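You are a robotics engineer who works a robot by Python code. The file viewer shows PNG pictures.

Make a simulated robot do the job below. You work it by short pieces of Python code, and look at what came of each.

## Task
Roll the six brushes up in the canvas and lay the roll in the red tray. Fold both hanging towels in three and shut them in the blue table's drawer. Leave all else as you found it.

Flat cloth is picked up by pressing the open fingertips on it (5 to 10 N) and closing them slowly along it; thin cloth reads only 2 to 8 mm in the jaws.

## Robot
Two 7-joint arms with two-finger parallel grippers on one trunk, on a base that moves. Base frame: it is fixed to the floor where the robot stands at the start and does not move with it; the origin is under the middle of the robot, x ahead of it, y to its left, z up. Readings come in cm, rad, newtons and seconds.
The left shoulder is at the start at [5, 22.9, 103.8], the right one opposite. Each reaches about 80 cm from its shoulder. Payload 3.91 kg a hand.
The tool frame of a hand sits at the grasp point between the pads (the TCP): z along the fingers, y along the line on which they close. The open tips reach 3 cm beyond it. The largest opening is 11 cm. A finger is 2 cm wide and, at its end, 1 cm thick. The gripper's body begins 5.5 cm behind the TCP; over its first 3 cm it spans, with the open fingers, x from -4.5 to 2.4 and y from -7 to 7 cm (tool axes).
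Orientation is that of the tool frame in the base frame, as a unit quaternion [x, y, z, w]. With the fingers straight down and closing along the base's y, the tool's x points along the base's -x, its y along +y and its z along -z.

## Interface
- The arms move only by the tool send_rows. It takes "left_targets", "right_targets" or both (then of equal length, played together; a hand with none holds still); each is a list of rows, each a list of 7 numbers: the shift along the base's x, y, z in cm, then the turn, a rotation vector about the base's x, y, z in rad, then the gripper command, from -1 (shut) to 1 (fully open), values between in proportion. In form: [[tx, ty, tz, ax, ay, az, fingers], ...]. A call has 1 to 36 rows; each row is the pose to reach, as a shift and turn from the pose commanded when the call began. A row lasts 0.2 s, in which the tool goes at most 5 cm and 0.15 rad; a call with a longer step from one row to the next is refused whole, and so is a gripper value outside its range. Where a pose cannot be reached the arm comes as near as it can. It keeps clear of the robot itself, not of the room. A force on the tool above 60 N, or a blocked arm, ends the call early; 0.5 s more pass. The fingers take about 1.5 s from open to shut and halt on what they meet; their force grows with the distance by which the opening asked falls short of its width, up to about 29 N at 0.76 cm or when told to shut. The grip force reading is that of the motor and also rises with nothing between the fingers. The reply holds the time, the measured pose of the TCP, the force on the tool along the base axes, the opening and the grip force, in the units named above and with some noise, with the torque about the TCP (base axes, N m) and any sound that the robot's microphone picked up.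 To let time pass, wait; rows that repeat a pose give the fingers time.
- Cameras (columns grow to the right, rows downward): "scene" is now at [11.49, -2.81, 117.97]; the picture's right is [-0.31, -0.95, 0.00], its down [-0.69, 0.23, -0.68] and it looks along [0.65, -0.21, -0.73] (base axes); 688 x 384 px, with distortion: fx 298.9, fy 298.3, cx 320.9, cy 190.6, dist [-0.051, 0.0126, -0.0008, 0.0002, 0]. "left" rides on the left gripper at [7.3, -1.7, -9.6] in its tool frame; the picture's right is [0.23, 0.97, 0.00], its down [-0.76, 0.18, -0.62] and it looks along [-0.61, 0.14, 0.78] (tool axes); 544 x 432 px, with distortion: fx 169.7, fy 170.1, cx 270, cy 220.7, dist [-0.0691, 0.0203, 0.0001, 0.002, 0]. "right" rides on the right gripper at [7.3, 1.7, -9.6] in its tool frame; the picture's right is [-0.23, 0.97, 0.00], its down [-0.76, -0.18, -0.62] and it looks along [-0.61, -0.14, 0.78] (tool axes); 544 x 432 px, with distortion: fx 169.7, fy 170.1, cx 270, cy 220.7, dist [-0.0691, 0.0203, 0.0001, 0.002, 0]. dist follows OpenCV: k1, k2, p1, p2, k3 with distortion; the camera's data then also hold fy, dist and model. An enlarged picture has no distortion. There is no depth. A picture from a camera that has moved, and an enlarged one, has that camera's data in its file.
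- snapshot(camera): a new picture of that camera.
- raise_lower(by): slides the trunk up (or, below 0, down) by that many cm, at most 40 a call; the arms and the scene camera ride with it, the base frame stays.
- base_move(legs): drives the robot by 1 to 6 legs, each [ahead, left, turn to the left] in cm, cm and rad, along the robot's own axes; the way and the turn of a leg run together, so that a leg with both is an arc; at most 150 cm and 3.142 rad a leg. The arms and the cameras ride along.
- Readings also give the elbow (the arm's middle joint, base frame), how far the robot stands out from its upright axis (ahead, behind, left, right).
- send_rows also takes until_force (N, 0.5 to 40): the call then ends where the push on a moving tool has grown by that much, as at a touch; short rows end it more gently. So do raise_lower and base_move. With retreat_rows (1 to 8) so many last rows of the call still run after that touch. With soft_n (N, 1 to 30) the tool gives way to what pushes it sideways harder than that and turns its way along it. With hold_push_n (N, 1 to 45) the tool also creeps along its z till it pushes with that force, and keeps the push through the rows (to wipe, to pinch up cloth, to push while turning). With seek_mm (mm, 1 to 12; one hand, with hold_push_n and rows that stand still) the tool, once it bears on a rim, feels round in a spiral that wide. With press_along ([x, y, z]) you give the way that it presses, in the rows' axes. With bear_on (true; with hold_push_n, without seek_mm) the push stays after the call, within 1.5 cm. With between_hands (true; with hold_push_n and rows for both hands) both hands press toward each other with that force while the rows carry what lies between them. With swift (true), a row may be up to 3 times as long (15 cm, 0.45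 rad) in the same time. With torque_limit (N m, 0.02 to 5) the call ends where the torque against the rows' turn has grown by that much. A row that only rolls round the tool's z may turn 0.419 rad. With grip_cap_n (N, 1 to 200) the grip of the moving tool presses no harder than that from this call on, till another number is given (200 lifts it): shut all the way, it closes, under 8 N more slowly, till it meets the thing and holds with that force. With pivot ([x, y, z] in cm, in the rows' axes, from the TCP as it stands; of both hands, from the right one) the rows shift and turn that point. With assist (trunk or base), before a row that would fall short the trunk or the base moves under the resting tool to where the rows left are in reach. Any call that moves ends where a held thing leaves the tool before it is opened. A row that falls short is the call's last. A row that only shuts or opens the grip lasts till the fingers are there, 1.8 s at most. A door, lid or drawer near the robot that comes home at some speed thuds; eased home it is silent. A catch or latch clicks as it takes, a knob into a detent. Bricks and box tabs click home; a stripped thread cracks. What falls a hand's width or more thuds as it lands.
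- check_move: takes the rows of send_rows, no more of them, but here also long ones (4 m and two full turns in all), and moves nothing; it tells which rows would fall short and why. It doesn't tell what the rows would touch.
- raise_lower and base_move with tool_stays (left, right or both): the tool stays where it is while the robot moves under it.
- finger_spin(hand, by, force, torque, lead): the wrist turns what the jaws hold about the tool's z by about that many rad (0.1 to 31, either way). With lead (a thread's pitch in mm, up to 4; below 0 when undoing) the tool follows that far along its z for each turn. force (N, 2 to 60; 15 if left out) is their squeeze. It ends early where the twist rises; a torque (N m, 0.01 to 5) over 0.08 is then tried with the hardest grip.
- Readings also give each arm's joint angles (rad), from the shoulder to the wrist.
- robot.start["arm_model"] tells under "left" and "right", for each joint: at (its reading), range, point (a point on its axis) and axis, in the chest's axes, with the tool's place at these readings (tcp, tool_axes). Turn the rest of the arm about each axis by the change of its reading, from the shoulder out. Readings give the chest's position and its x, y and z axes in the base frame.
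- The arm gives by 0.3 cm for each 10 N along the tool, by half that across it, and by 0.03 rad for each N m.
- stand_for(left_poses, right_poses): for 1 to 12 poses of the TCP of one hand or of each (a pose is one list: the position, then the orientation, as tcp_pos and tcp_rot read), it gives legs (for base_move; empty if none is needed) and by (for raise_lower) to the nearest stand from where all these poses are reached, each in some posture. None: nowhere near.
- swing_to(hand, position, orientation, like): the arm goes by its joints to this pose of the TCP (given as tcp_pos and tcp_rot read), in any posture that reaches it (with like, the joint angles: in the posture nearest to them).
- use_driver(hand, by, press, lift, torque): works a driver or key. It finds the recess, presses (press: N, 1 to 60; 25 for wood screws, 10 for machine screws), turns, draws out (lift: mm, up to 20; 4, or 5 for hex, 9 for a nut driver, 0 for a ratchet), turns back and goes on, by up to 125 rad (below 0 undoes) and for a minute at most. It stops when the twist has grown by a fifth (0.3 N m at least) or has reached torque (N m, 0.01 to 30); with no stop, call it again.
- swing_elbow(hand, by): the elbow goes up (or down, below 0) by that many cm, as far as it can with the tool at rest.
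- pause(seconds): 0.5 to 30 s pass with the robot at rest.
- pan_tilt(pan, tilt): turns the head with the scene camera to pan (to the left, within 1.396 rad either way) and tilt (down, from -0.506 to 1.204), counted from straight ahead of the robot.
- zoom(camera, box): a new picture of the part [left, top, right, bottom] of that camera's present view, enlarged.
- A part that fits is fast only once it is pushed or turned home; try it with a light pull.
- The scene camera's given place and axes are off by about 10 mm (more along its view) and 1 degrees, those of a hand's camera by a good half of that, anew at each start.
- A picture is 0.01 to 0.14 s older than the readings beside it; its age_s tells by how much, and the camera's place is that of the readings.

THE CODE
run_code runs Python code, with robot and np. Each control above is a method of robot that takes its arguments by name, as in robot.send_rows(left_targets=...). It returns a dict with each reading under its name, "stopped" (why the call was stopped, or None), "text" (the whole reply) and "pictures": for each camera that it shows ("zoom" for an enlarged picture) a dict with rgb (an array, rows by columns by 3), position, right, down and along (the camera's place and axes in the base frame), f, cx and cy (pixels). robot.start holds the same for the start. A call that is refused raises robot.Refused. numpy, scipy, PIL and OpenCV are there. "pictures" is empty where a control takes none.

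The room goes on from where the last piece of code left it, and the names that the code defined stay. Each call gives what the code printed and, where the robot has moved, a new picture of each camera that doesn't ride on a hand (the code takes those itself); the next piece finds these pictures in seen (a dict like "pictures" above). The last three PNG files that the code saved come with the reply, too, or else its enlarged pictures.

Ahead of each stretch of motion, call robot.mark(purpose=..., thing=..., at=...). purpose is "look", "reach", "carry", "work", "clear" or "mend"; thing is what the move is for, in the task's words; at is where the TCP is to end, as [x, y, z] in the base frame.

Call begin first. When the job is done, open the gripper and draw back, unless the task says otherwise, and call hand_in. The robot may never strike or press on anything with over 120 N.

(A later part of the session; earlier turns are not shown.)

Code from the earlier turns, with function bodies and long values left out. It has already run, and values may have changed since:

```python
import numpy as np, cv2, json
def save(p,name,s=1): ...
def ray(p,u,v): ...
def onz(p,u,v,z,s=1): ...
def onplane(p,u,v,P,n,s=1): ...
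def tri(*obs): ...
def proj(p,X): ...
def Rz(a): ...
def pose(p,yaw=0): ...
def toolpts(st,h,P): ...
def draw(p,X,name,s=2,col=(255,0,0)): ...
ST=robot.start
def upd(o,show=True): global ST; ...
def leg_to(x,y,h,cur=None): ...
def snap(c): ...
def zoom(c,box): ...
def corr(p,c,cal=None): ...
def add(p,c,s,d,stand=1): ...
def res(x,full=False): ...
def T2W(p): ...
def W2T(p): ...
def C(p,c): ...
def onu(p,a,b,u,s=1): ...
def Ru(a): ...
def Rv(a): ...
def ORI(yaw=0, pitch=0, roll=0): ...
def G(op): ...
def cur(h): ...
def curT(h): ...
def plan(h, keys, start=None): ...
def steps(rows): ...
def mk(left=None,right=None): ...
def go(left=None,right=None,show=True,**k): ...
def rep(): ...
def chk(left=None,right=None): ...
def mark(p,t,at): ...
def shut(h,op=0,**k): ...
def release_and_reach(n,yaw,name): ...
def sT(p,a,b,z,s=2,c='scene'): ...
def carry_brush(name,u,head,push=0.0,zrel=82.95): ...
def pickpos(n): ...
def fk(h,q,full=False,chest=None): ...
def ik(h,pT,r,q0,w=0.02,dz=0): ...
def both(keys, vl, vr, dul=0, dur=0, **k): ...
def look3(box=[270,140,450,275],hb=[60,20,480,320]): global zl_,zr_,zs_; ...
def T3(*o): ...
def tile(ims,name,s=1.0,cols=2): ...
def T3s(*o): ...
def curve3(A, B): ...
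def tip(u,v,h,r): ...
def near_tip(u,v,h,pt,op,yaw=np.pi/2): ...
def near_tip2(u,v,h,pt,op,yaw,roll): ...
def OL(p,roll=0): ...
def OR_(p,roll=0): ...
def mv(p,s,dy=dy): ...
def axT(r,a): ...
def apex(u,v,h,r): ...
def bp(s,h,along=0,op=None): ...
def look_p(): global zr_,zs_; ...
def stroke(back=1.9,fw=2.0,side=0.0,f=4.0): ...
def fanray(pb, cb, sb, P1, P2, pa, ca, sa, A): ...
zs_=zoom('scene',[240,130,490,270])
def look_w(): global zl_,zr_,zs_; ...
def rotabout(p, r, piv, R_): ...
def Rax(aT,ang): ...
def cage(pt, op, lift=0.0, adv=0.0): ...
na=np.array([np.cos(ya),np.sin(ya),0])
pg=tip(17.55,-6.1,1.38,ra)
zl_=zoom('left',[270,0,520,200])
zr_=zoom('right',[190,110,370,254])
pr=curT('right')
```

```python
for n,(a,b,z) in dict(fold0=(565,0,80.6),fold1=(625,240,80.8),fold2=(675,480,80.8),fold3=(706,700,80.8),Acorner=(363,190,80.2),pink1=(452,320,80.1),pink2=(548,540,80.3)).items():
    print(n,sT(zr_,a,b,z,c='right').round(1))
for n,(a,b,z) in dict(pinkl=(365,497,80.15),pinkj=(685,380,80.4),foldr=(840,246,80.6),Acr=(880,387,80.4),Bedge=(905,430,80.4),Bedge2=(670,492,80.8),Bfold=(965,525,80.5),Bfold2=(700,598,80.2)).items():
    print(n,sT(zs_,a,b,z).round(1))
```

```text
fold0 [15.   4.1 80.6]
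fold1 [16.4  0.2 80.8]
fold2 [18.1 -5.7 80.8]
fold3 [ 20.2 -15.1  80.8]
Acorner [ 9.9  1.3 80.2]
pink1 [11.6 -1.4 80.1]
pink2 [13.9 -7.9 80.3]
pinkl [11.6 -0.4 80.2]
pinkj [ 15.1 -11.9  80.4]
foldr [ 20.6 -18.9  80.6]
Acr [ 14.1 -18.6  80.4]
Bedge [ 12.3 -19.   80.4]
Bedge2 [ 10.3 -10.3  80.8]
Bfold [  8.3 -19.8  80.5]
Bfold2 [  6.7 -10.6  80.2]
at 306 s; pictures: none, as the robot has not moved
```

```python
ya=0.25;na=np.array([np.cos(ya),np.sin(ya),0]);da=np.array([np.sin(ya),-np.cos(ya),0])
def RO(y,pt,roll=0,hand='right'): return Rz(y)*ORI(-np.pi/2 if hand=='right' else np.pi/2,pt,roll)
r1=RO(0.23,0.25,0.12);r2=RO(0.25,0.5,0.22)
K=[(5,tip(13.2,-6.8,4.6,r1),r1,None),(6,tip(12.0,-7.1,1.5,r2),r2,None)]
chk(None,K);go(None,K)
look_w()
```

```text
right_targets 11 (np.float64(0.9), np.float64(0.056))
every row is in reach
t 308.9 stopped: None chest z 111.65
  left T [ 4.62  2.44 85.95] F [ 1.31 -0.96 -1.4 ] open 0.21 grip 12.2 q [ 1.63  0.58 -1.97  2.17 -1.79  0.74  1.66]
  right T [10.69 -7.93 84.04] F [ 0.29  0.13 -0.3 ] open 0.16 grip 14.1 q [ 0.92  0.82 -1.3   2.25 -2.4   1.25 -0.4 ]
at 309 s; pictures: scene, l.png, r.png, s.png
```

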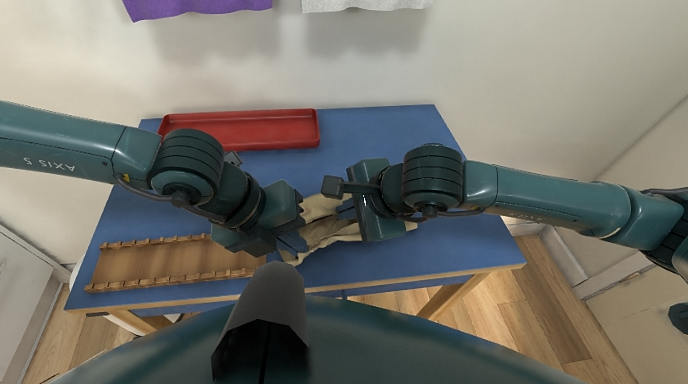

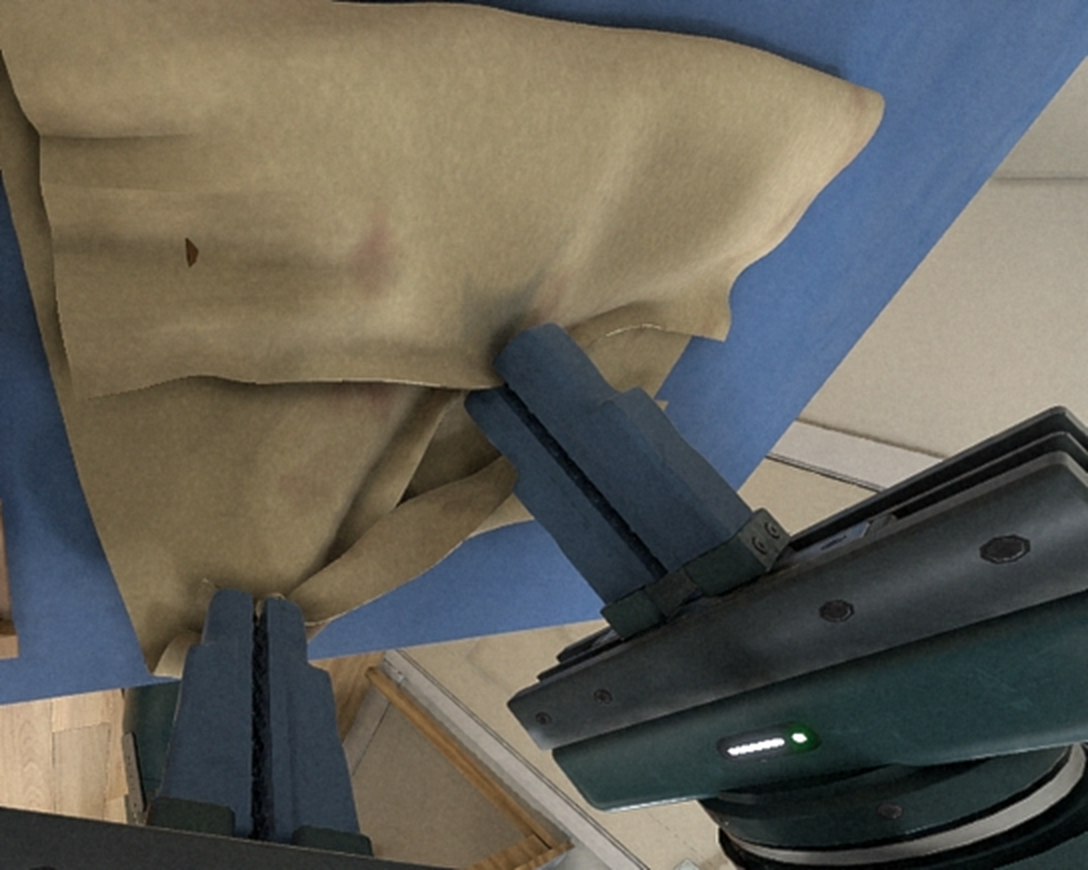

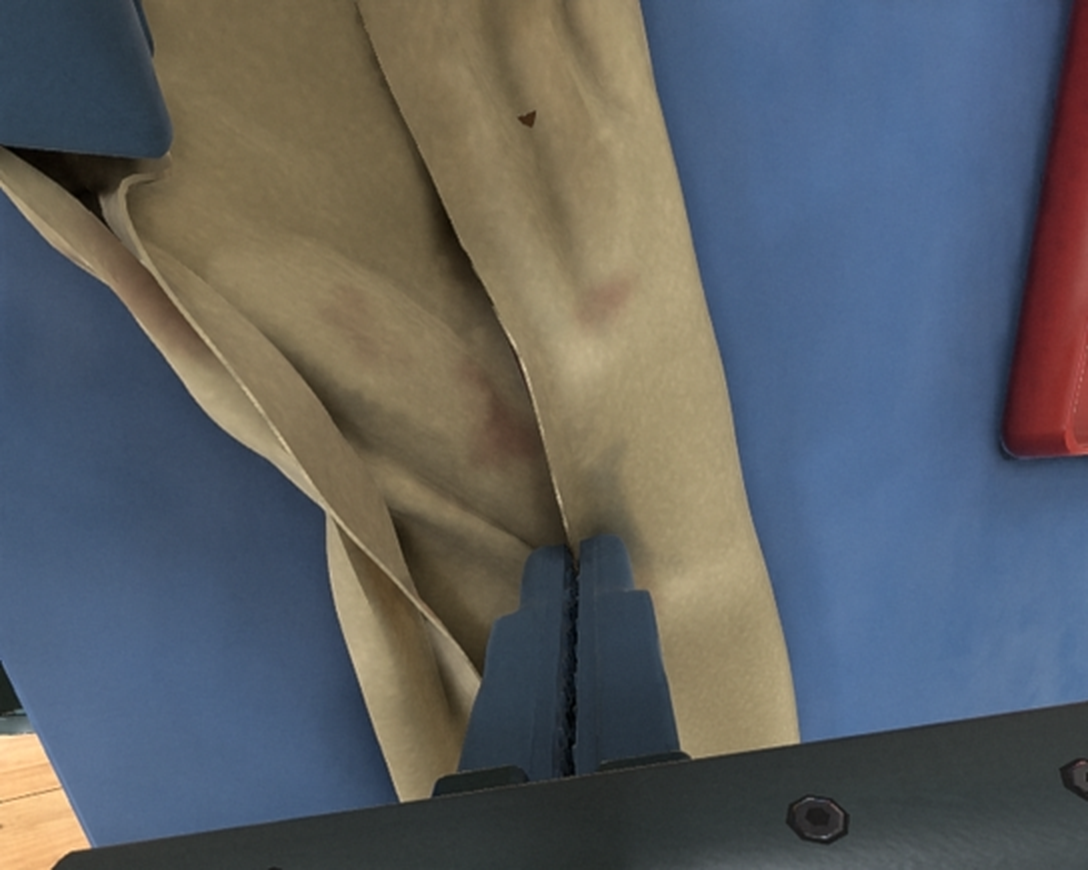

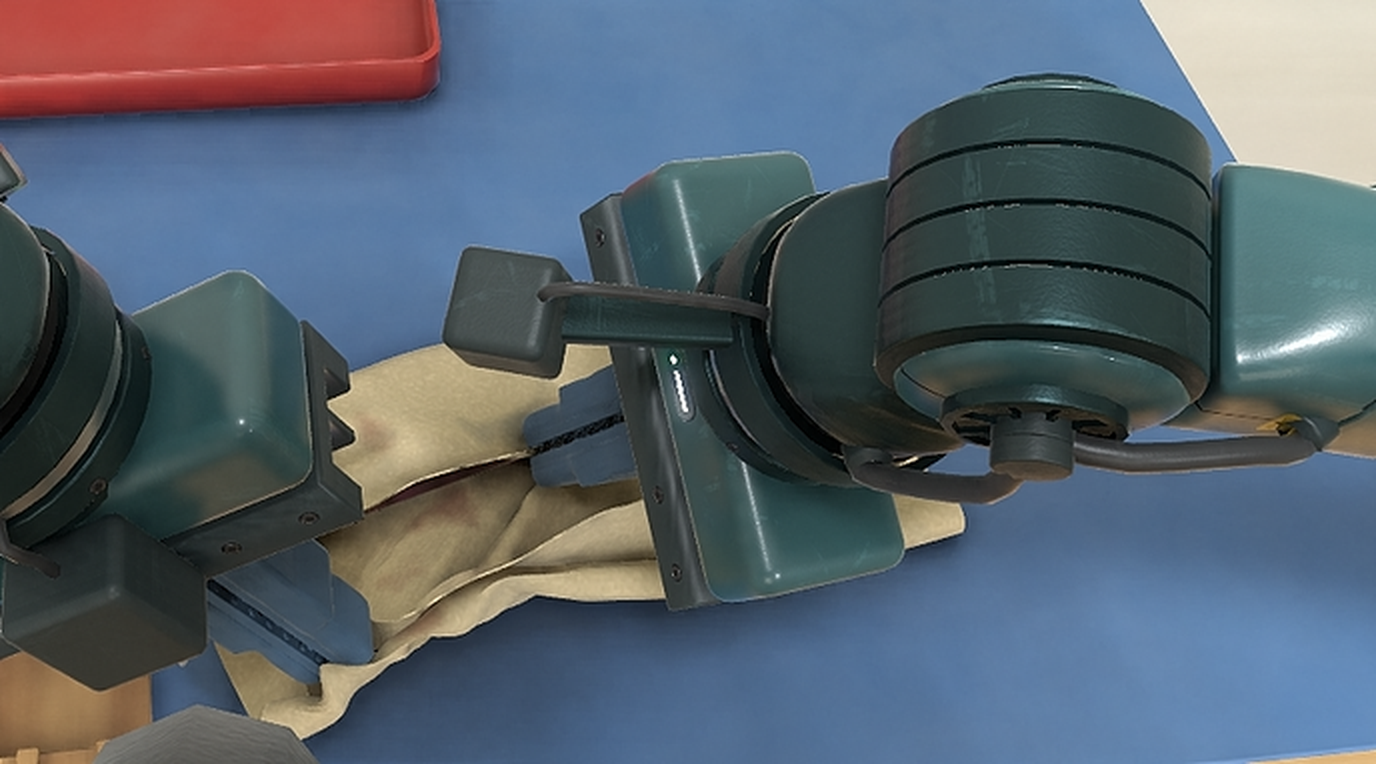

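```python
pr=curT('right');z=axT(r2,[0,0,1])
rB=RO(0.2,0,0)
mark('mend','canvas flap',tip(11.3,-17.3,0.3,rB))
go(None,[(3,None,None,1.2),(3,pr-2.2*z+[0,0,0.6],None,None),(8,tip(11.0,-17.3,3.6,rB),rB,2.6)])
look_w()
```

```text
t 312.3 stopped: None chest z 111.65
  left T [ 4.61  2.43 85.95] F [ 1.03 -1.09 -1.6 ] open 0.21 grip 12.0 q [ 1.63  0.58 -1.97  2.17 -1.79  0.74  1.67]
  right T [ 11.04 -17.33  86.5 ] F [ 0.14  0.52 -0.1 ] open 2.68 grip 0.1 q [ 1.14  0.85 -1.26  2.02 -1.83  1.67 -0.67]
at 312 s; pictures: scene, l.png, r.png, s.png
```

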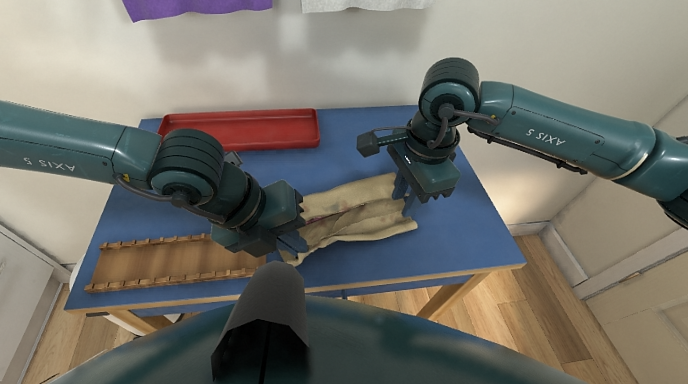

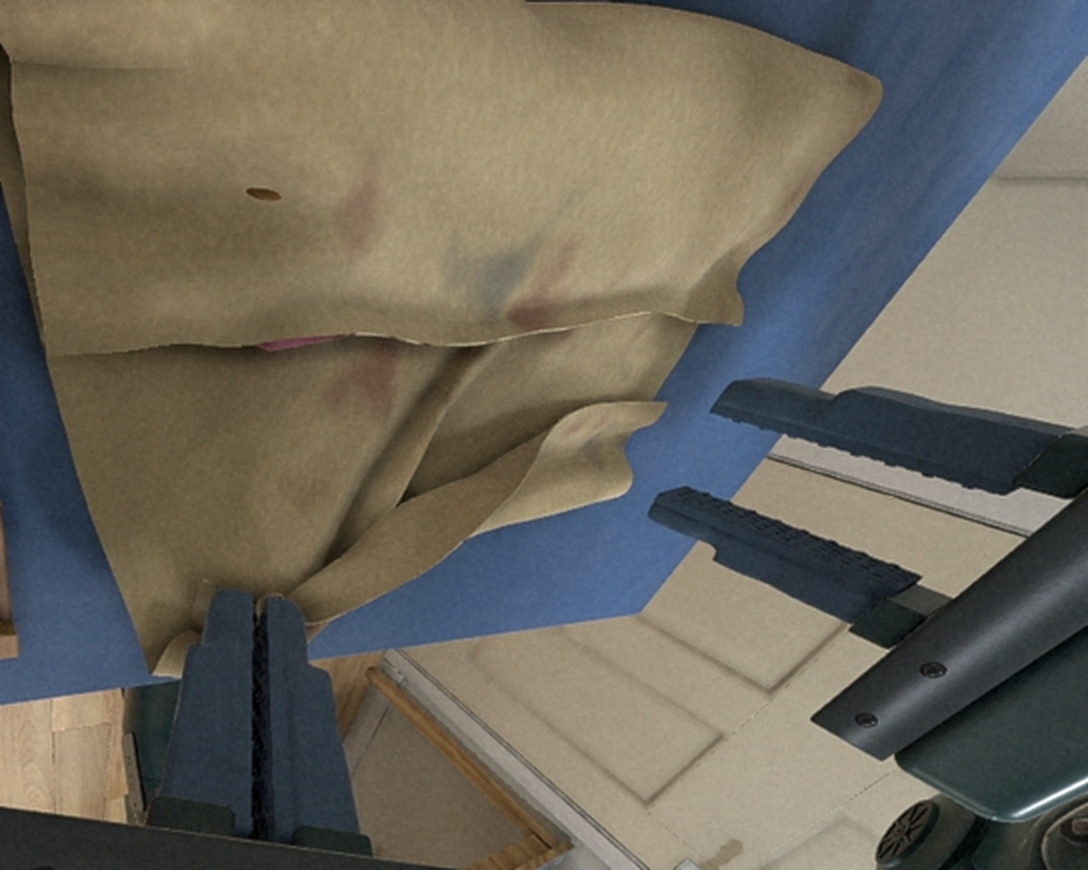

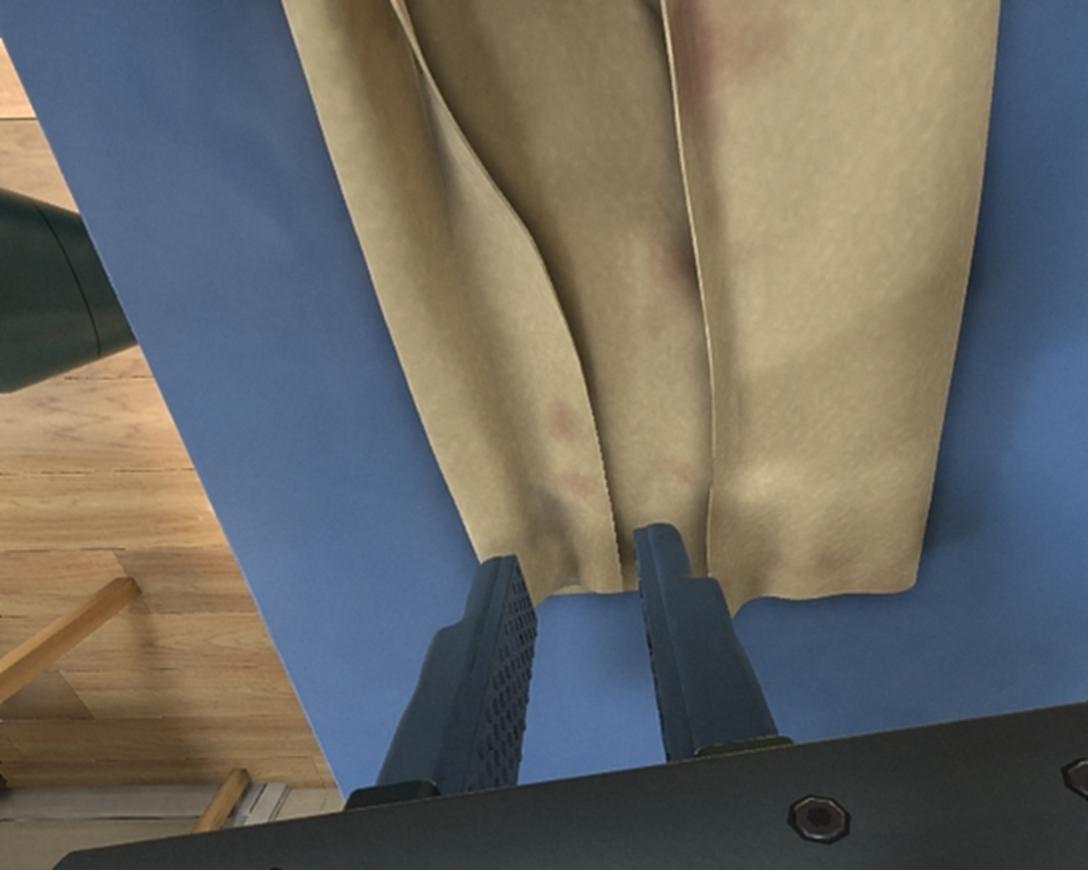

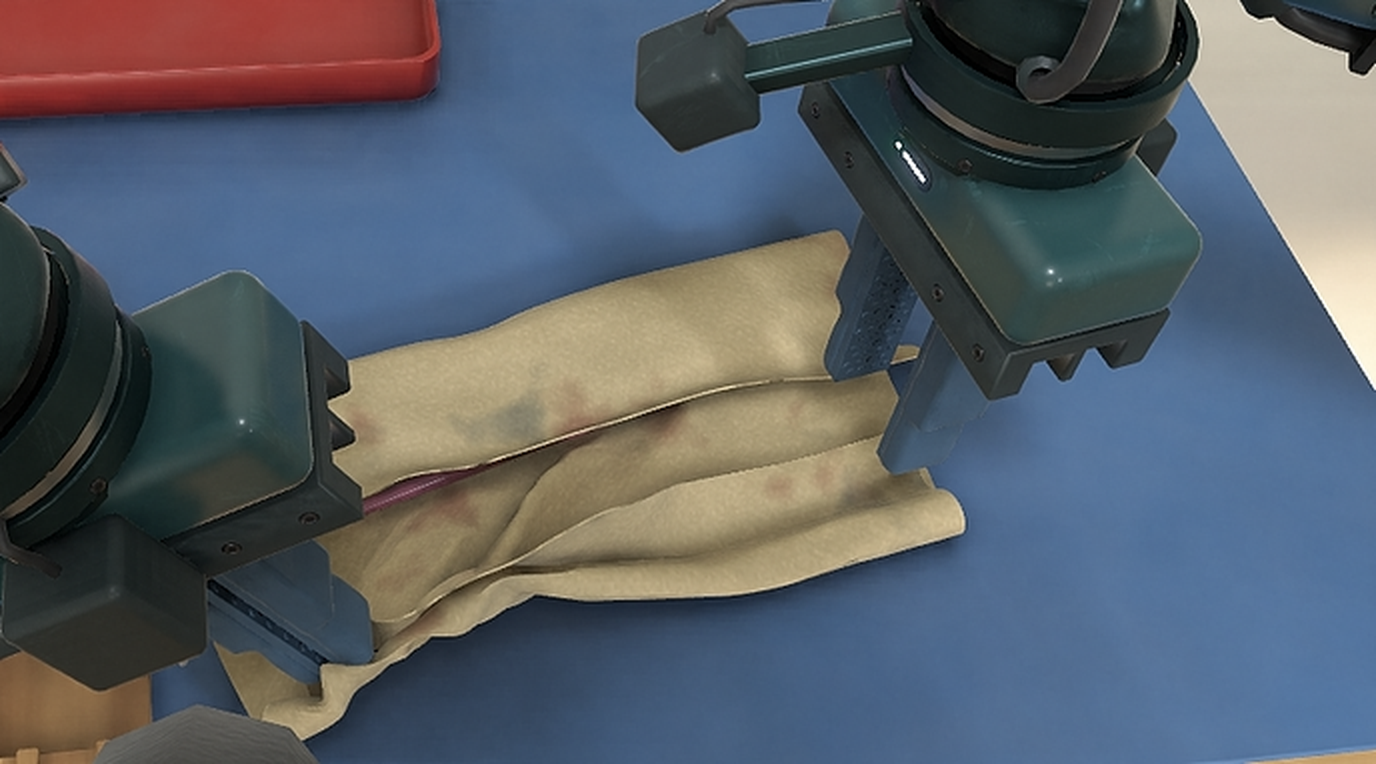

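```python
E=curve3((zr_,'right',2,[(470,140),(530,235),(580,360),(603,470),(620,588)]),(zl_,'left',2,[(480,535),(520,490),(545,435),(575,410),(620,402),(666,403)]));print(E.round(2))
E=curve3((zr_,'right',2,[(670,50),(700,290),(712,450),(708,560)]),(zl_,'left',2,[(440,345),(520,337),(600,320),(660,312),(700,322),(740,324)]));print(E.round(2))
for n,(a,b,z) in dict(f0=(999,20,80.6),f1=(965,300,80.6),f2=(915,585,80.4),Bf=(400,360,80.5),Bf2=(478,555,80.5)).items():
    print(n,sT(zr_,a,b,z,c='right').round(1))
```

```text
[[  9.23  -9.38  82.29   0.  ]
 [ 10.1  -10.65  81.39   0.01]
 [ 11.02 -12.94  80.66   0.01]
 [ 11.58 -15.51  80.6    0.  ]
 [ 12.05 -19.2   80.36   0.07]]
[[ 12.68  -8.25  81.31   0.01]
 [ 13.63 -11.63  81.13   0.  ]
 [ 14.25 -14.85  81.35   0.  ]
 [ 14.64 -18.08  80.83   0.  ]]
f0 [18.6 -7.9 80.6]
f1 [ 19.7 -12.   80.6]
f2 [ 21.3 -19.3  80.4]
Bf [  6.7 -12.9  80.5]
Bf2 [  7.9 -17.9  80.5]
at 312 s; pictures: none, as the robot has not moved
```

```python
yB=0.2;rB=RO(yB,0.12,0);yv=axT(rB,[0,1,0]);yv=yv*np.sign(yv[0])
NFB=np.array([9.75,-15.9,0.22]);opB=2.65
pg=tip(*(NFB+opB/2*yv),rB)
go(None,[(3,pg+[0,0,1.6],rB,None),(4,pg,None,None)])
zl_=zoom('left',[330,70,450,166]);save(zl_,'a.png',2)
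go(None,[(8,pg-opB/2*yv,None,0),(2,None,None,0)],grip_cap_n=15)
zl_=zoom('left',[330,70,450,166]);save(zl_,'l.png',2)
zr_=zoom('right',[190,110,370,254]);save(zr_,'r.png',2)
```

```text
t 314.0 stopped: None chest z 111.65
  left T [ 4.61  2.43 85.95] F [ 1.12 -1.08 -1.5 ] open 0.21 grip 11.9 q [ 1.63  0.58 -1.97  2.17 -1.79  0.74  1.67]
  right T [ 10.63 -15.72  83.26] F [0.3  0.03 0.2 ] open 2.68 grip 0.2 q [ 1.06  0.85 -1.31  2.09 -2.02  1.55 -0.6 ]
t 316.6 stopped: None chest z 111.65
  left T [ 4.61  2.43 85.95] F [ 1.32 -1.06 -1.7 ] open 0.21 grip 11.9 q [ 1.63  0.58 -1.97  2.17 -1.79  0.74  1.67]
  right T [  9.42 -15.98  83.06] F [0.67 0.27 0.  ] open 0.18 grip 15.1 q [ 1.04  0.87 -1.31  2.14 -2.04  1.55 -0.58]
at 317 s; pictures: scene, a.png, l.png, r.png
```

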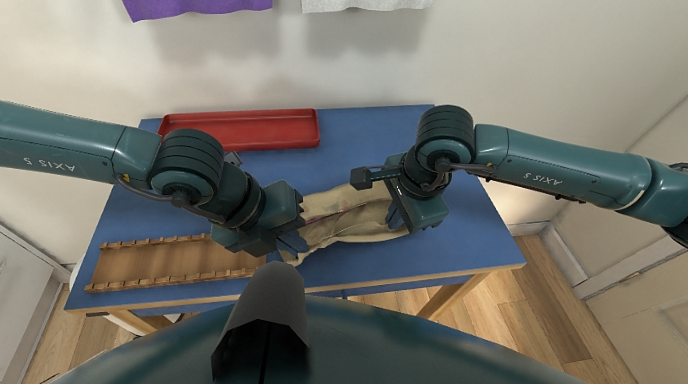

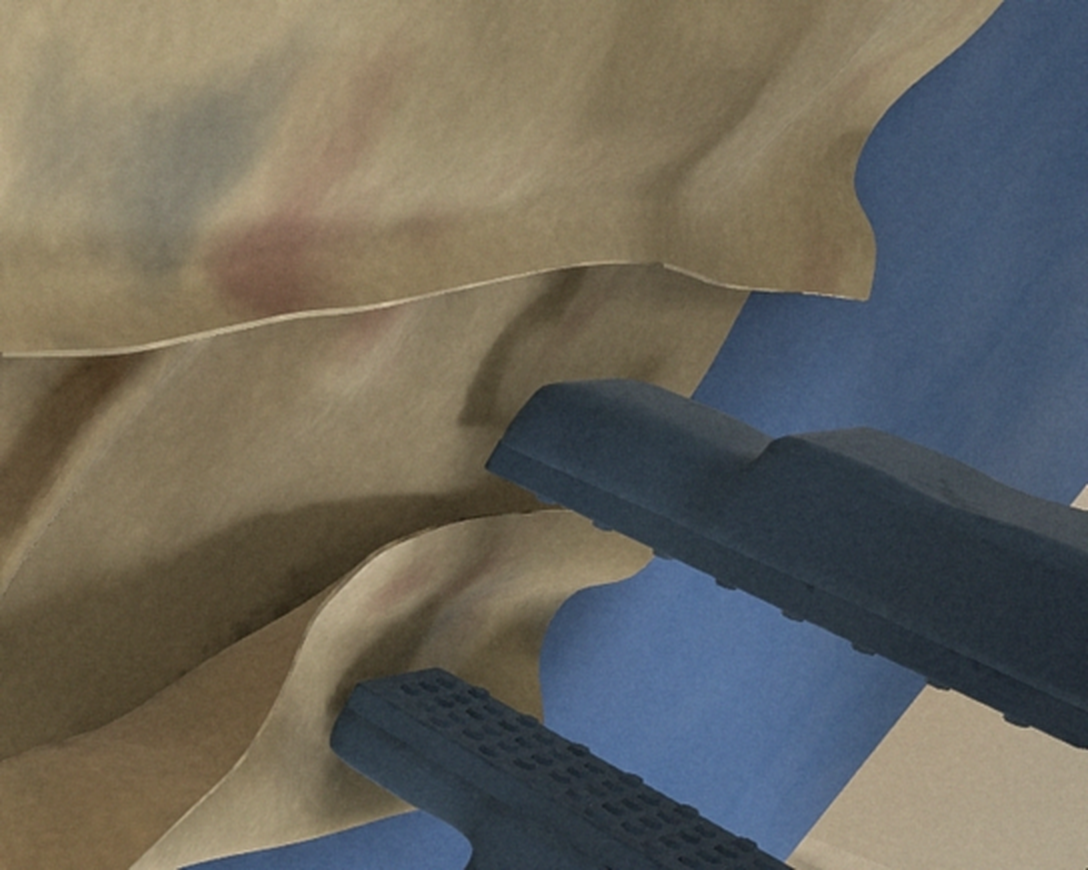

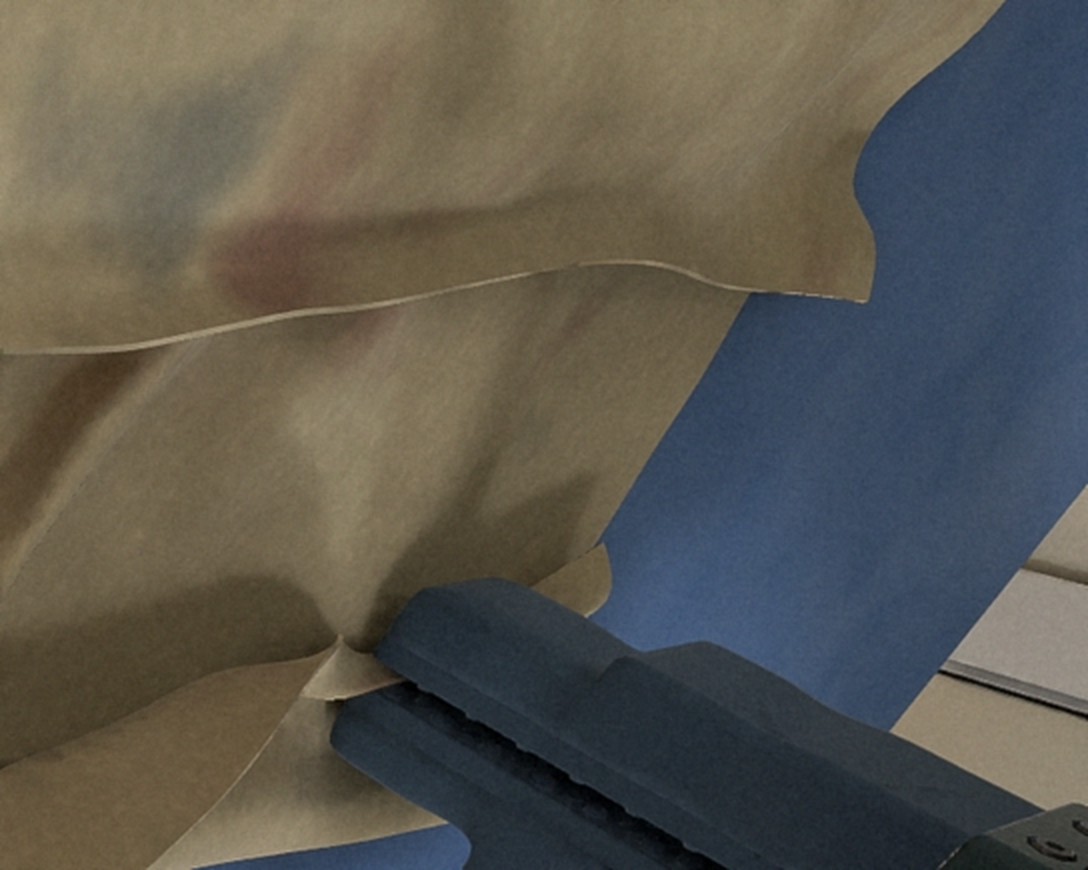

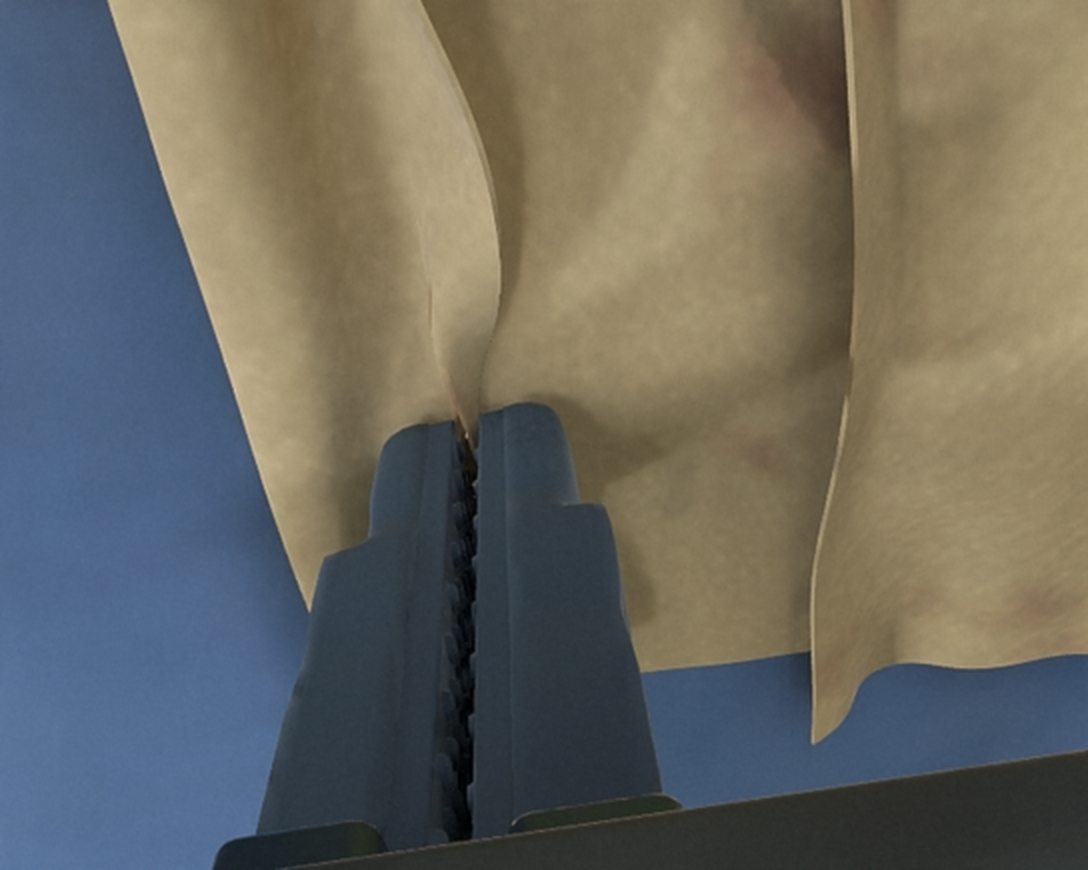

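```python
yw=0.25;nw=np.array([np.cos(yw),np.sin(yw),0]);dw=np.array([np.sin(yw),-np.cos(yw),0])
HL=np.array([10.9,1.6,0]);HR=HL+18.2*dw   # hinge points under the two pinches
def wl(x,h,r): p=HL+x*nw;return tip(p[0],p[1],h,r)
def wr(x,h,r): p=HR+x*nw;return tip(p[0],p[1],h,r)
rl1=ORI(np.pi+0.12,0,-0.25);rl3=ORI(np.pi+yw,0,0);rr3=RO(yw,0,0)
mark('mend','canvas flap',wr(0,9,rr3))
L=[(5,wl(-5,5.5,rl1),rl1,None),(6,wl(-1.5,9.3,rl3),rl3,None)]
Rr=[(5,wr(-5,5.0,rr3),rr3,None),(6,wr(-1.5,9.3,rr3),None,None)]
go(L,Rr)
look_w()
```

```text
t 319.1 stopped: None chest z 111.65
  left T [ 9.4   1.19 92.16] F [ 0.52 -0.14 -0.8 ] open 0.21 grip 11.7 q [ 1.84  0.24 -1.87  1.83 -1.36  1.28  1.79]
  right T [ 13.94 -16.41  92.22] F [0.08 0.21 0.2 ] open 0.18 grip 14.9 q [ 1.26  0.77 -1.2   1.93 -1.73  1.78 -0.74]
at 319 s; pictures: scene, l.png, r.png, s.png
```

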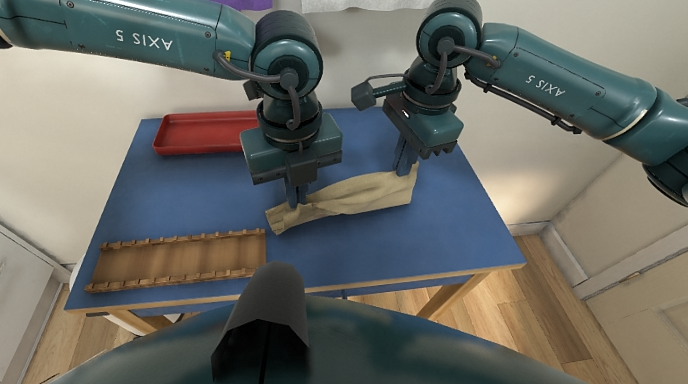

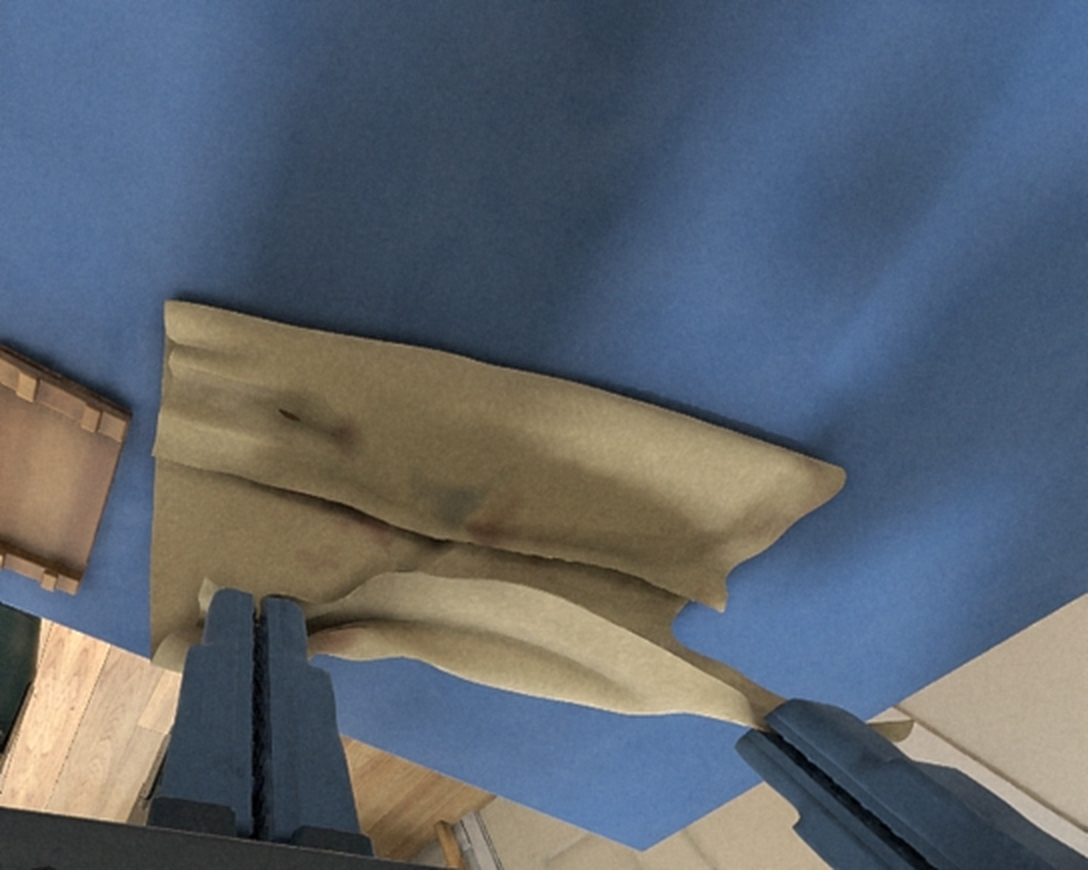

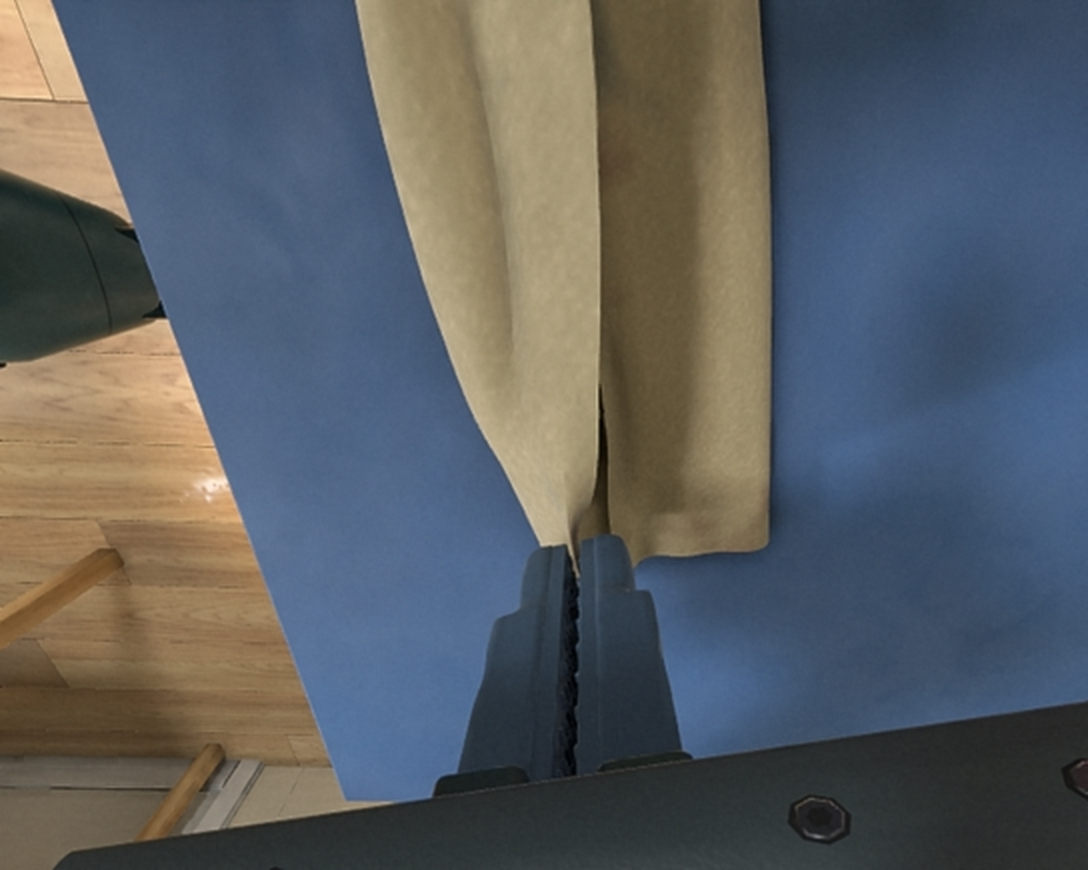

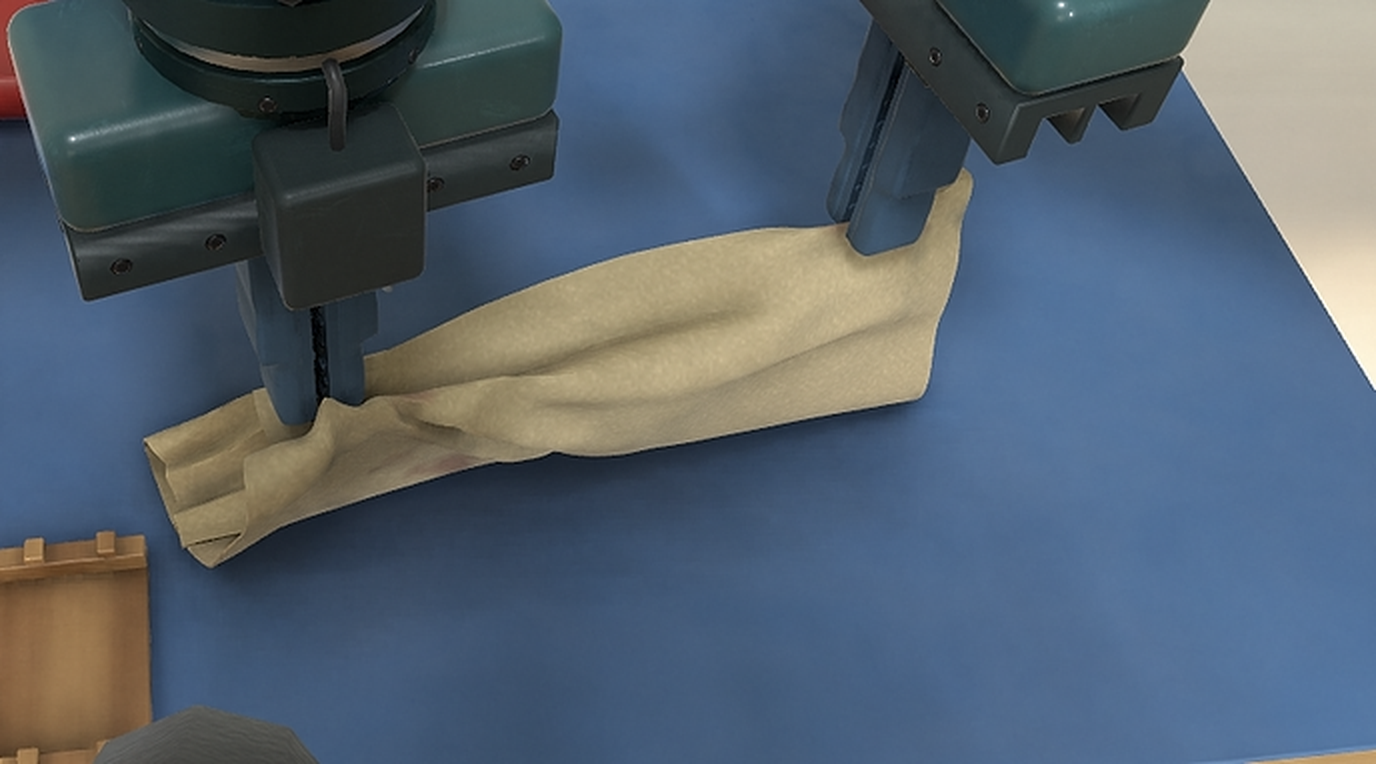

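```python
HL=np.array([10.8,1.9,0]);HR=HL+18.8*dw
def arc(th,R): return 0.8+R*np.sin(th),1.3+R*np.cos(th)
RL_,RR_=11.0,10.0
L=[];Rr=[]
for n,th in((4,0.1),(4,0.55),(4,1.0)):
    L.append((n,wl(*arc(th,RL_),rl3),rl3,None));Rr.append((n,wr(*arc(th,RR_),rr3),rr3,None))
go(L,Rr)
look_w()
```

```text
t 322.3 stopped: None chest z 111.66
  left T [20.58  4.46 90.09] F [ 0.31 -0.07 -0.6 ] open 0.21 grip 11.4 q [ 1.75  0.25 -1.91  1.45 -1.35  1.31  1.41]
  right T [ 24.36 -14.02  89.6 ] F [ 0.18  0.22 -0.1 ] open 0.18 grip 14.8 q [ 1.36  0.53 -1.34  1.42 -1.77  1.66 -0.98]
at 322 s; pictures: scene, l.png, r.png, s.png
```

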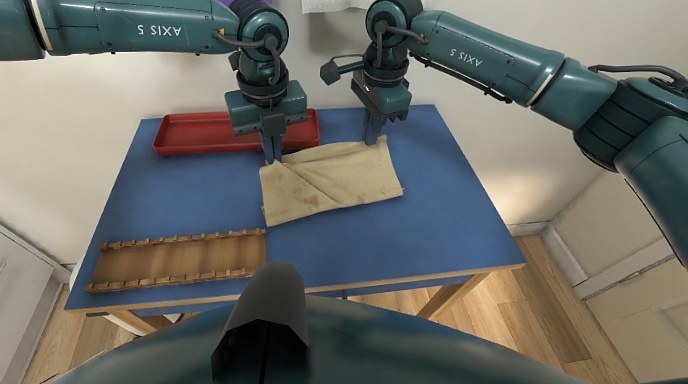

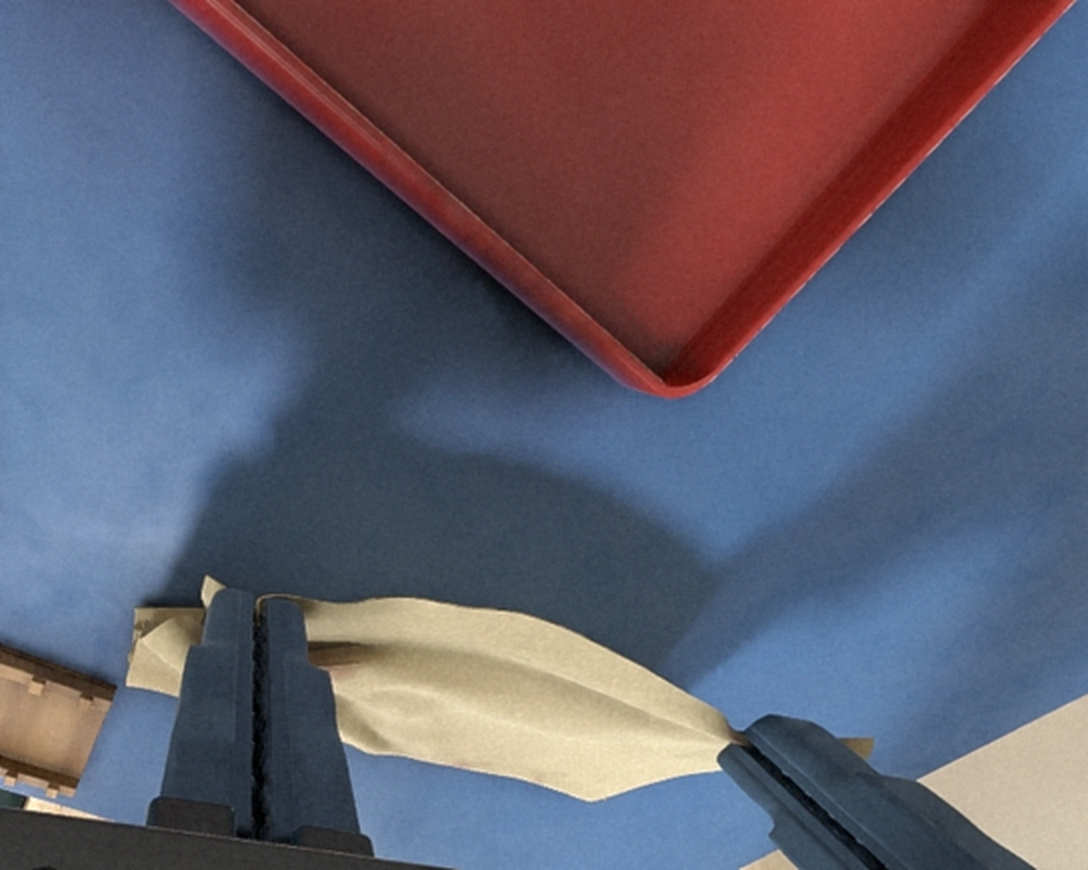

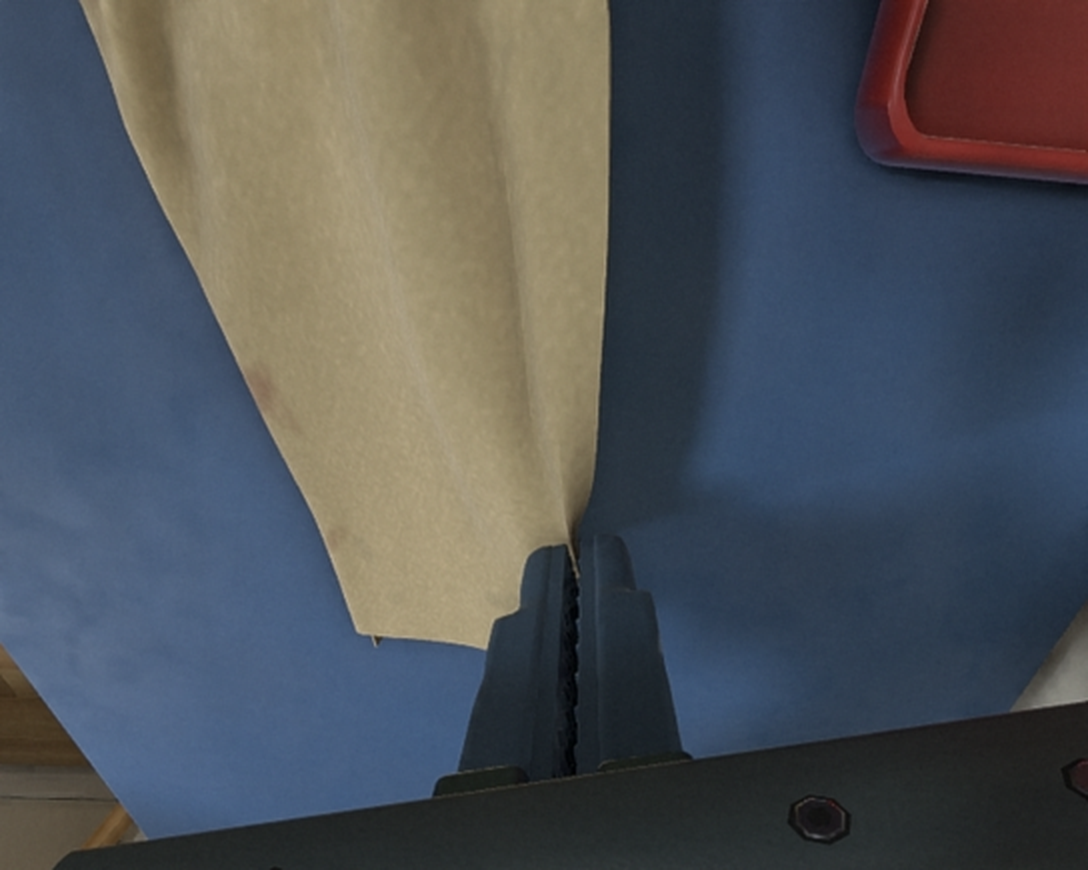

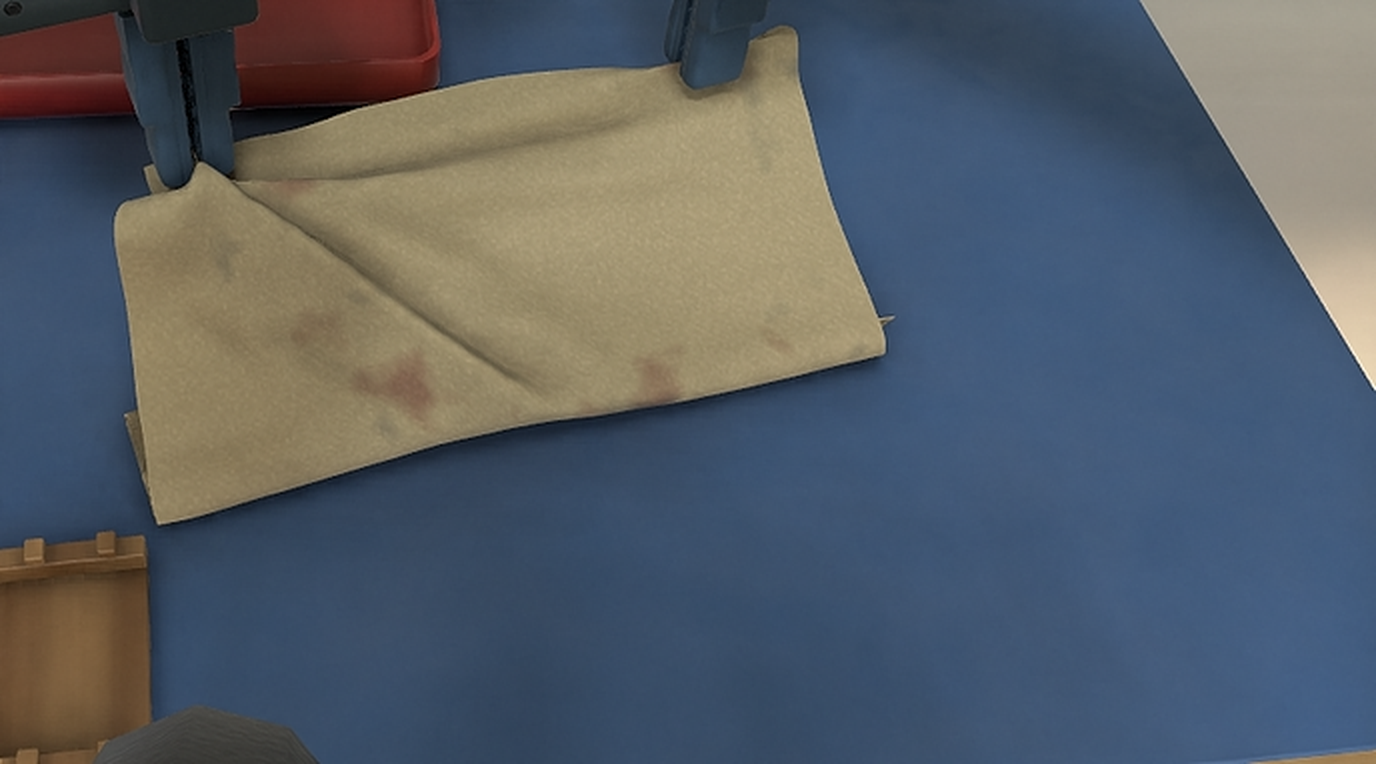

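```python
L=[(4,wl(11.2,3.6,rl3),None,None),(4,wl(10.9,0.45,rl3),None,None)]
Rr=[(4,wr(10.3,3.4,rr3),None,None),(4,wr(10.0,0.45,rr3),None,None)]
go(L,Rr)
zl_=zoom('left',[190,80,544,360]);save(zl_,'l.png',2)
zr_=zoom('right',[100,0,420,256]);save(zr_,'r.png',2)
zs_=zoom('scene',[240,130,490,270]);save(zs_,'s.png',2)
```

```text
t 324.3 stopped: None chest z 111.66
  left T [21.3   4.55 83.4 ] F [ 0.59  0.16 -0.3 ] open 0.21 grip 11.8 q [ 1.63  0.21 -1.97  1.37 -1.43  1.22  1.39]
  right T [ 25.15 -13.8   83.38] F [0.27 0.33 0.1 ] open 0.18 grip 15.1 q [ 1.27  0.49 -1.39  1.33 -1.84  1.55 -1.02]
at 324 s; pictures: scene, l.png, r.png, s.png
```

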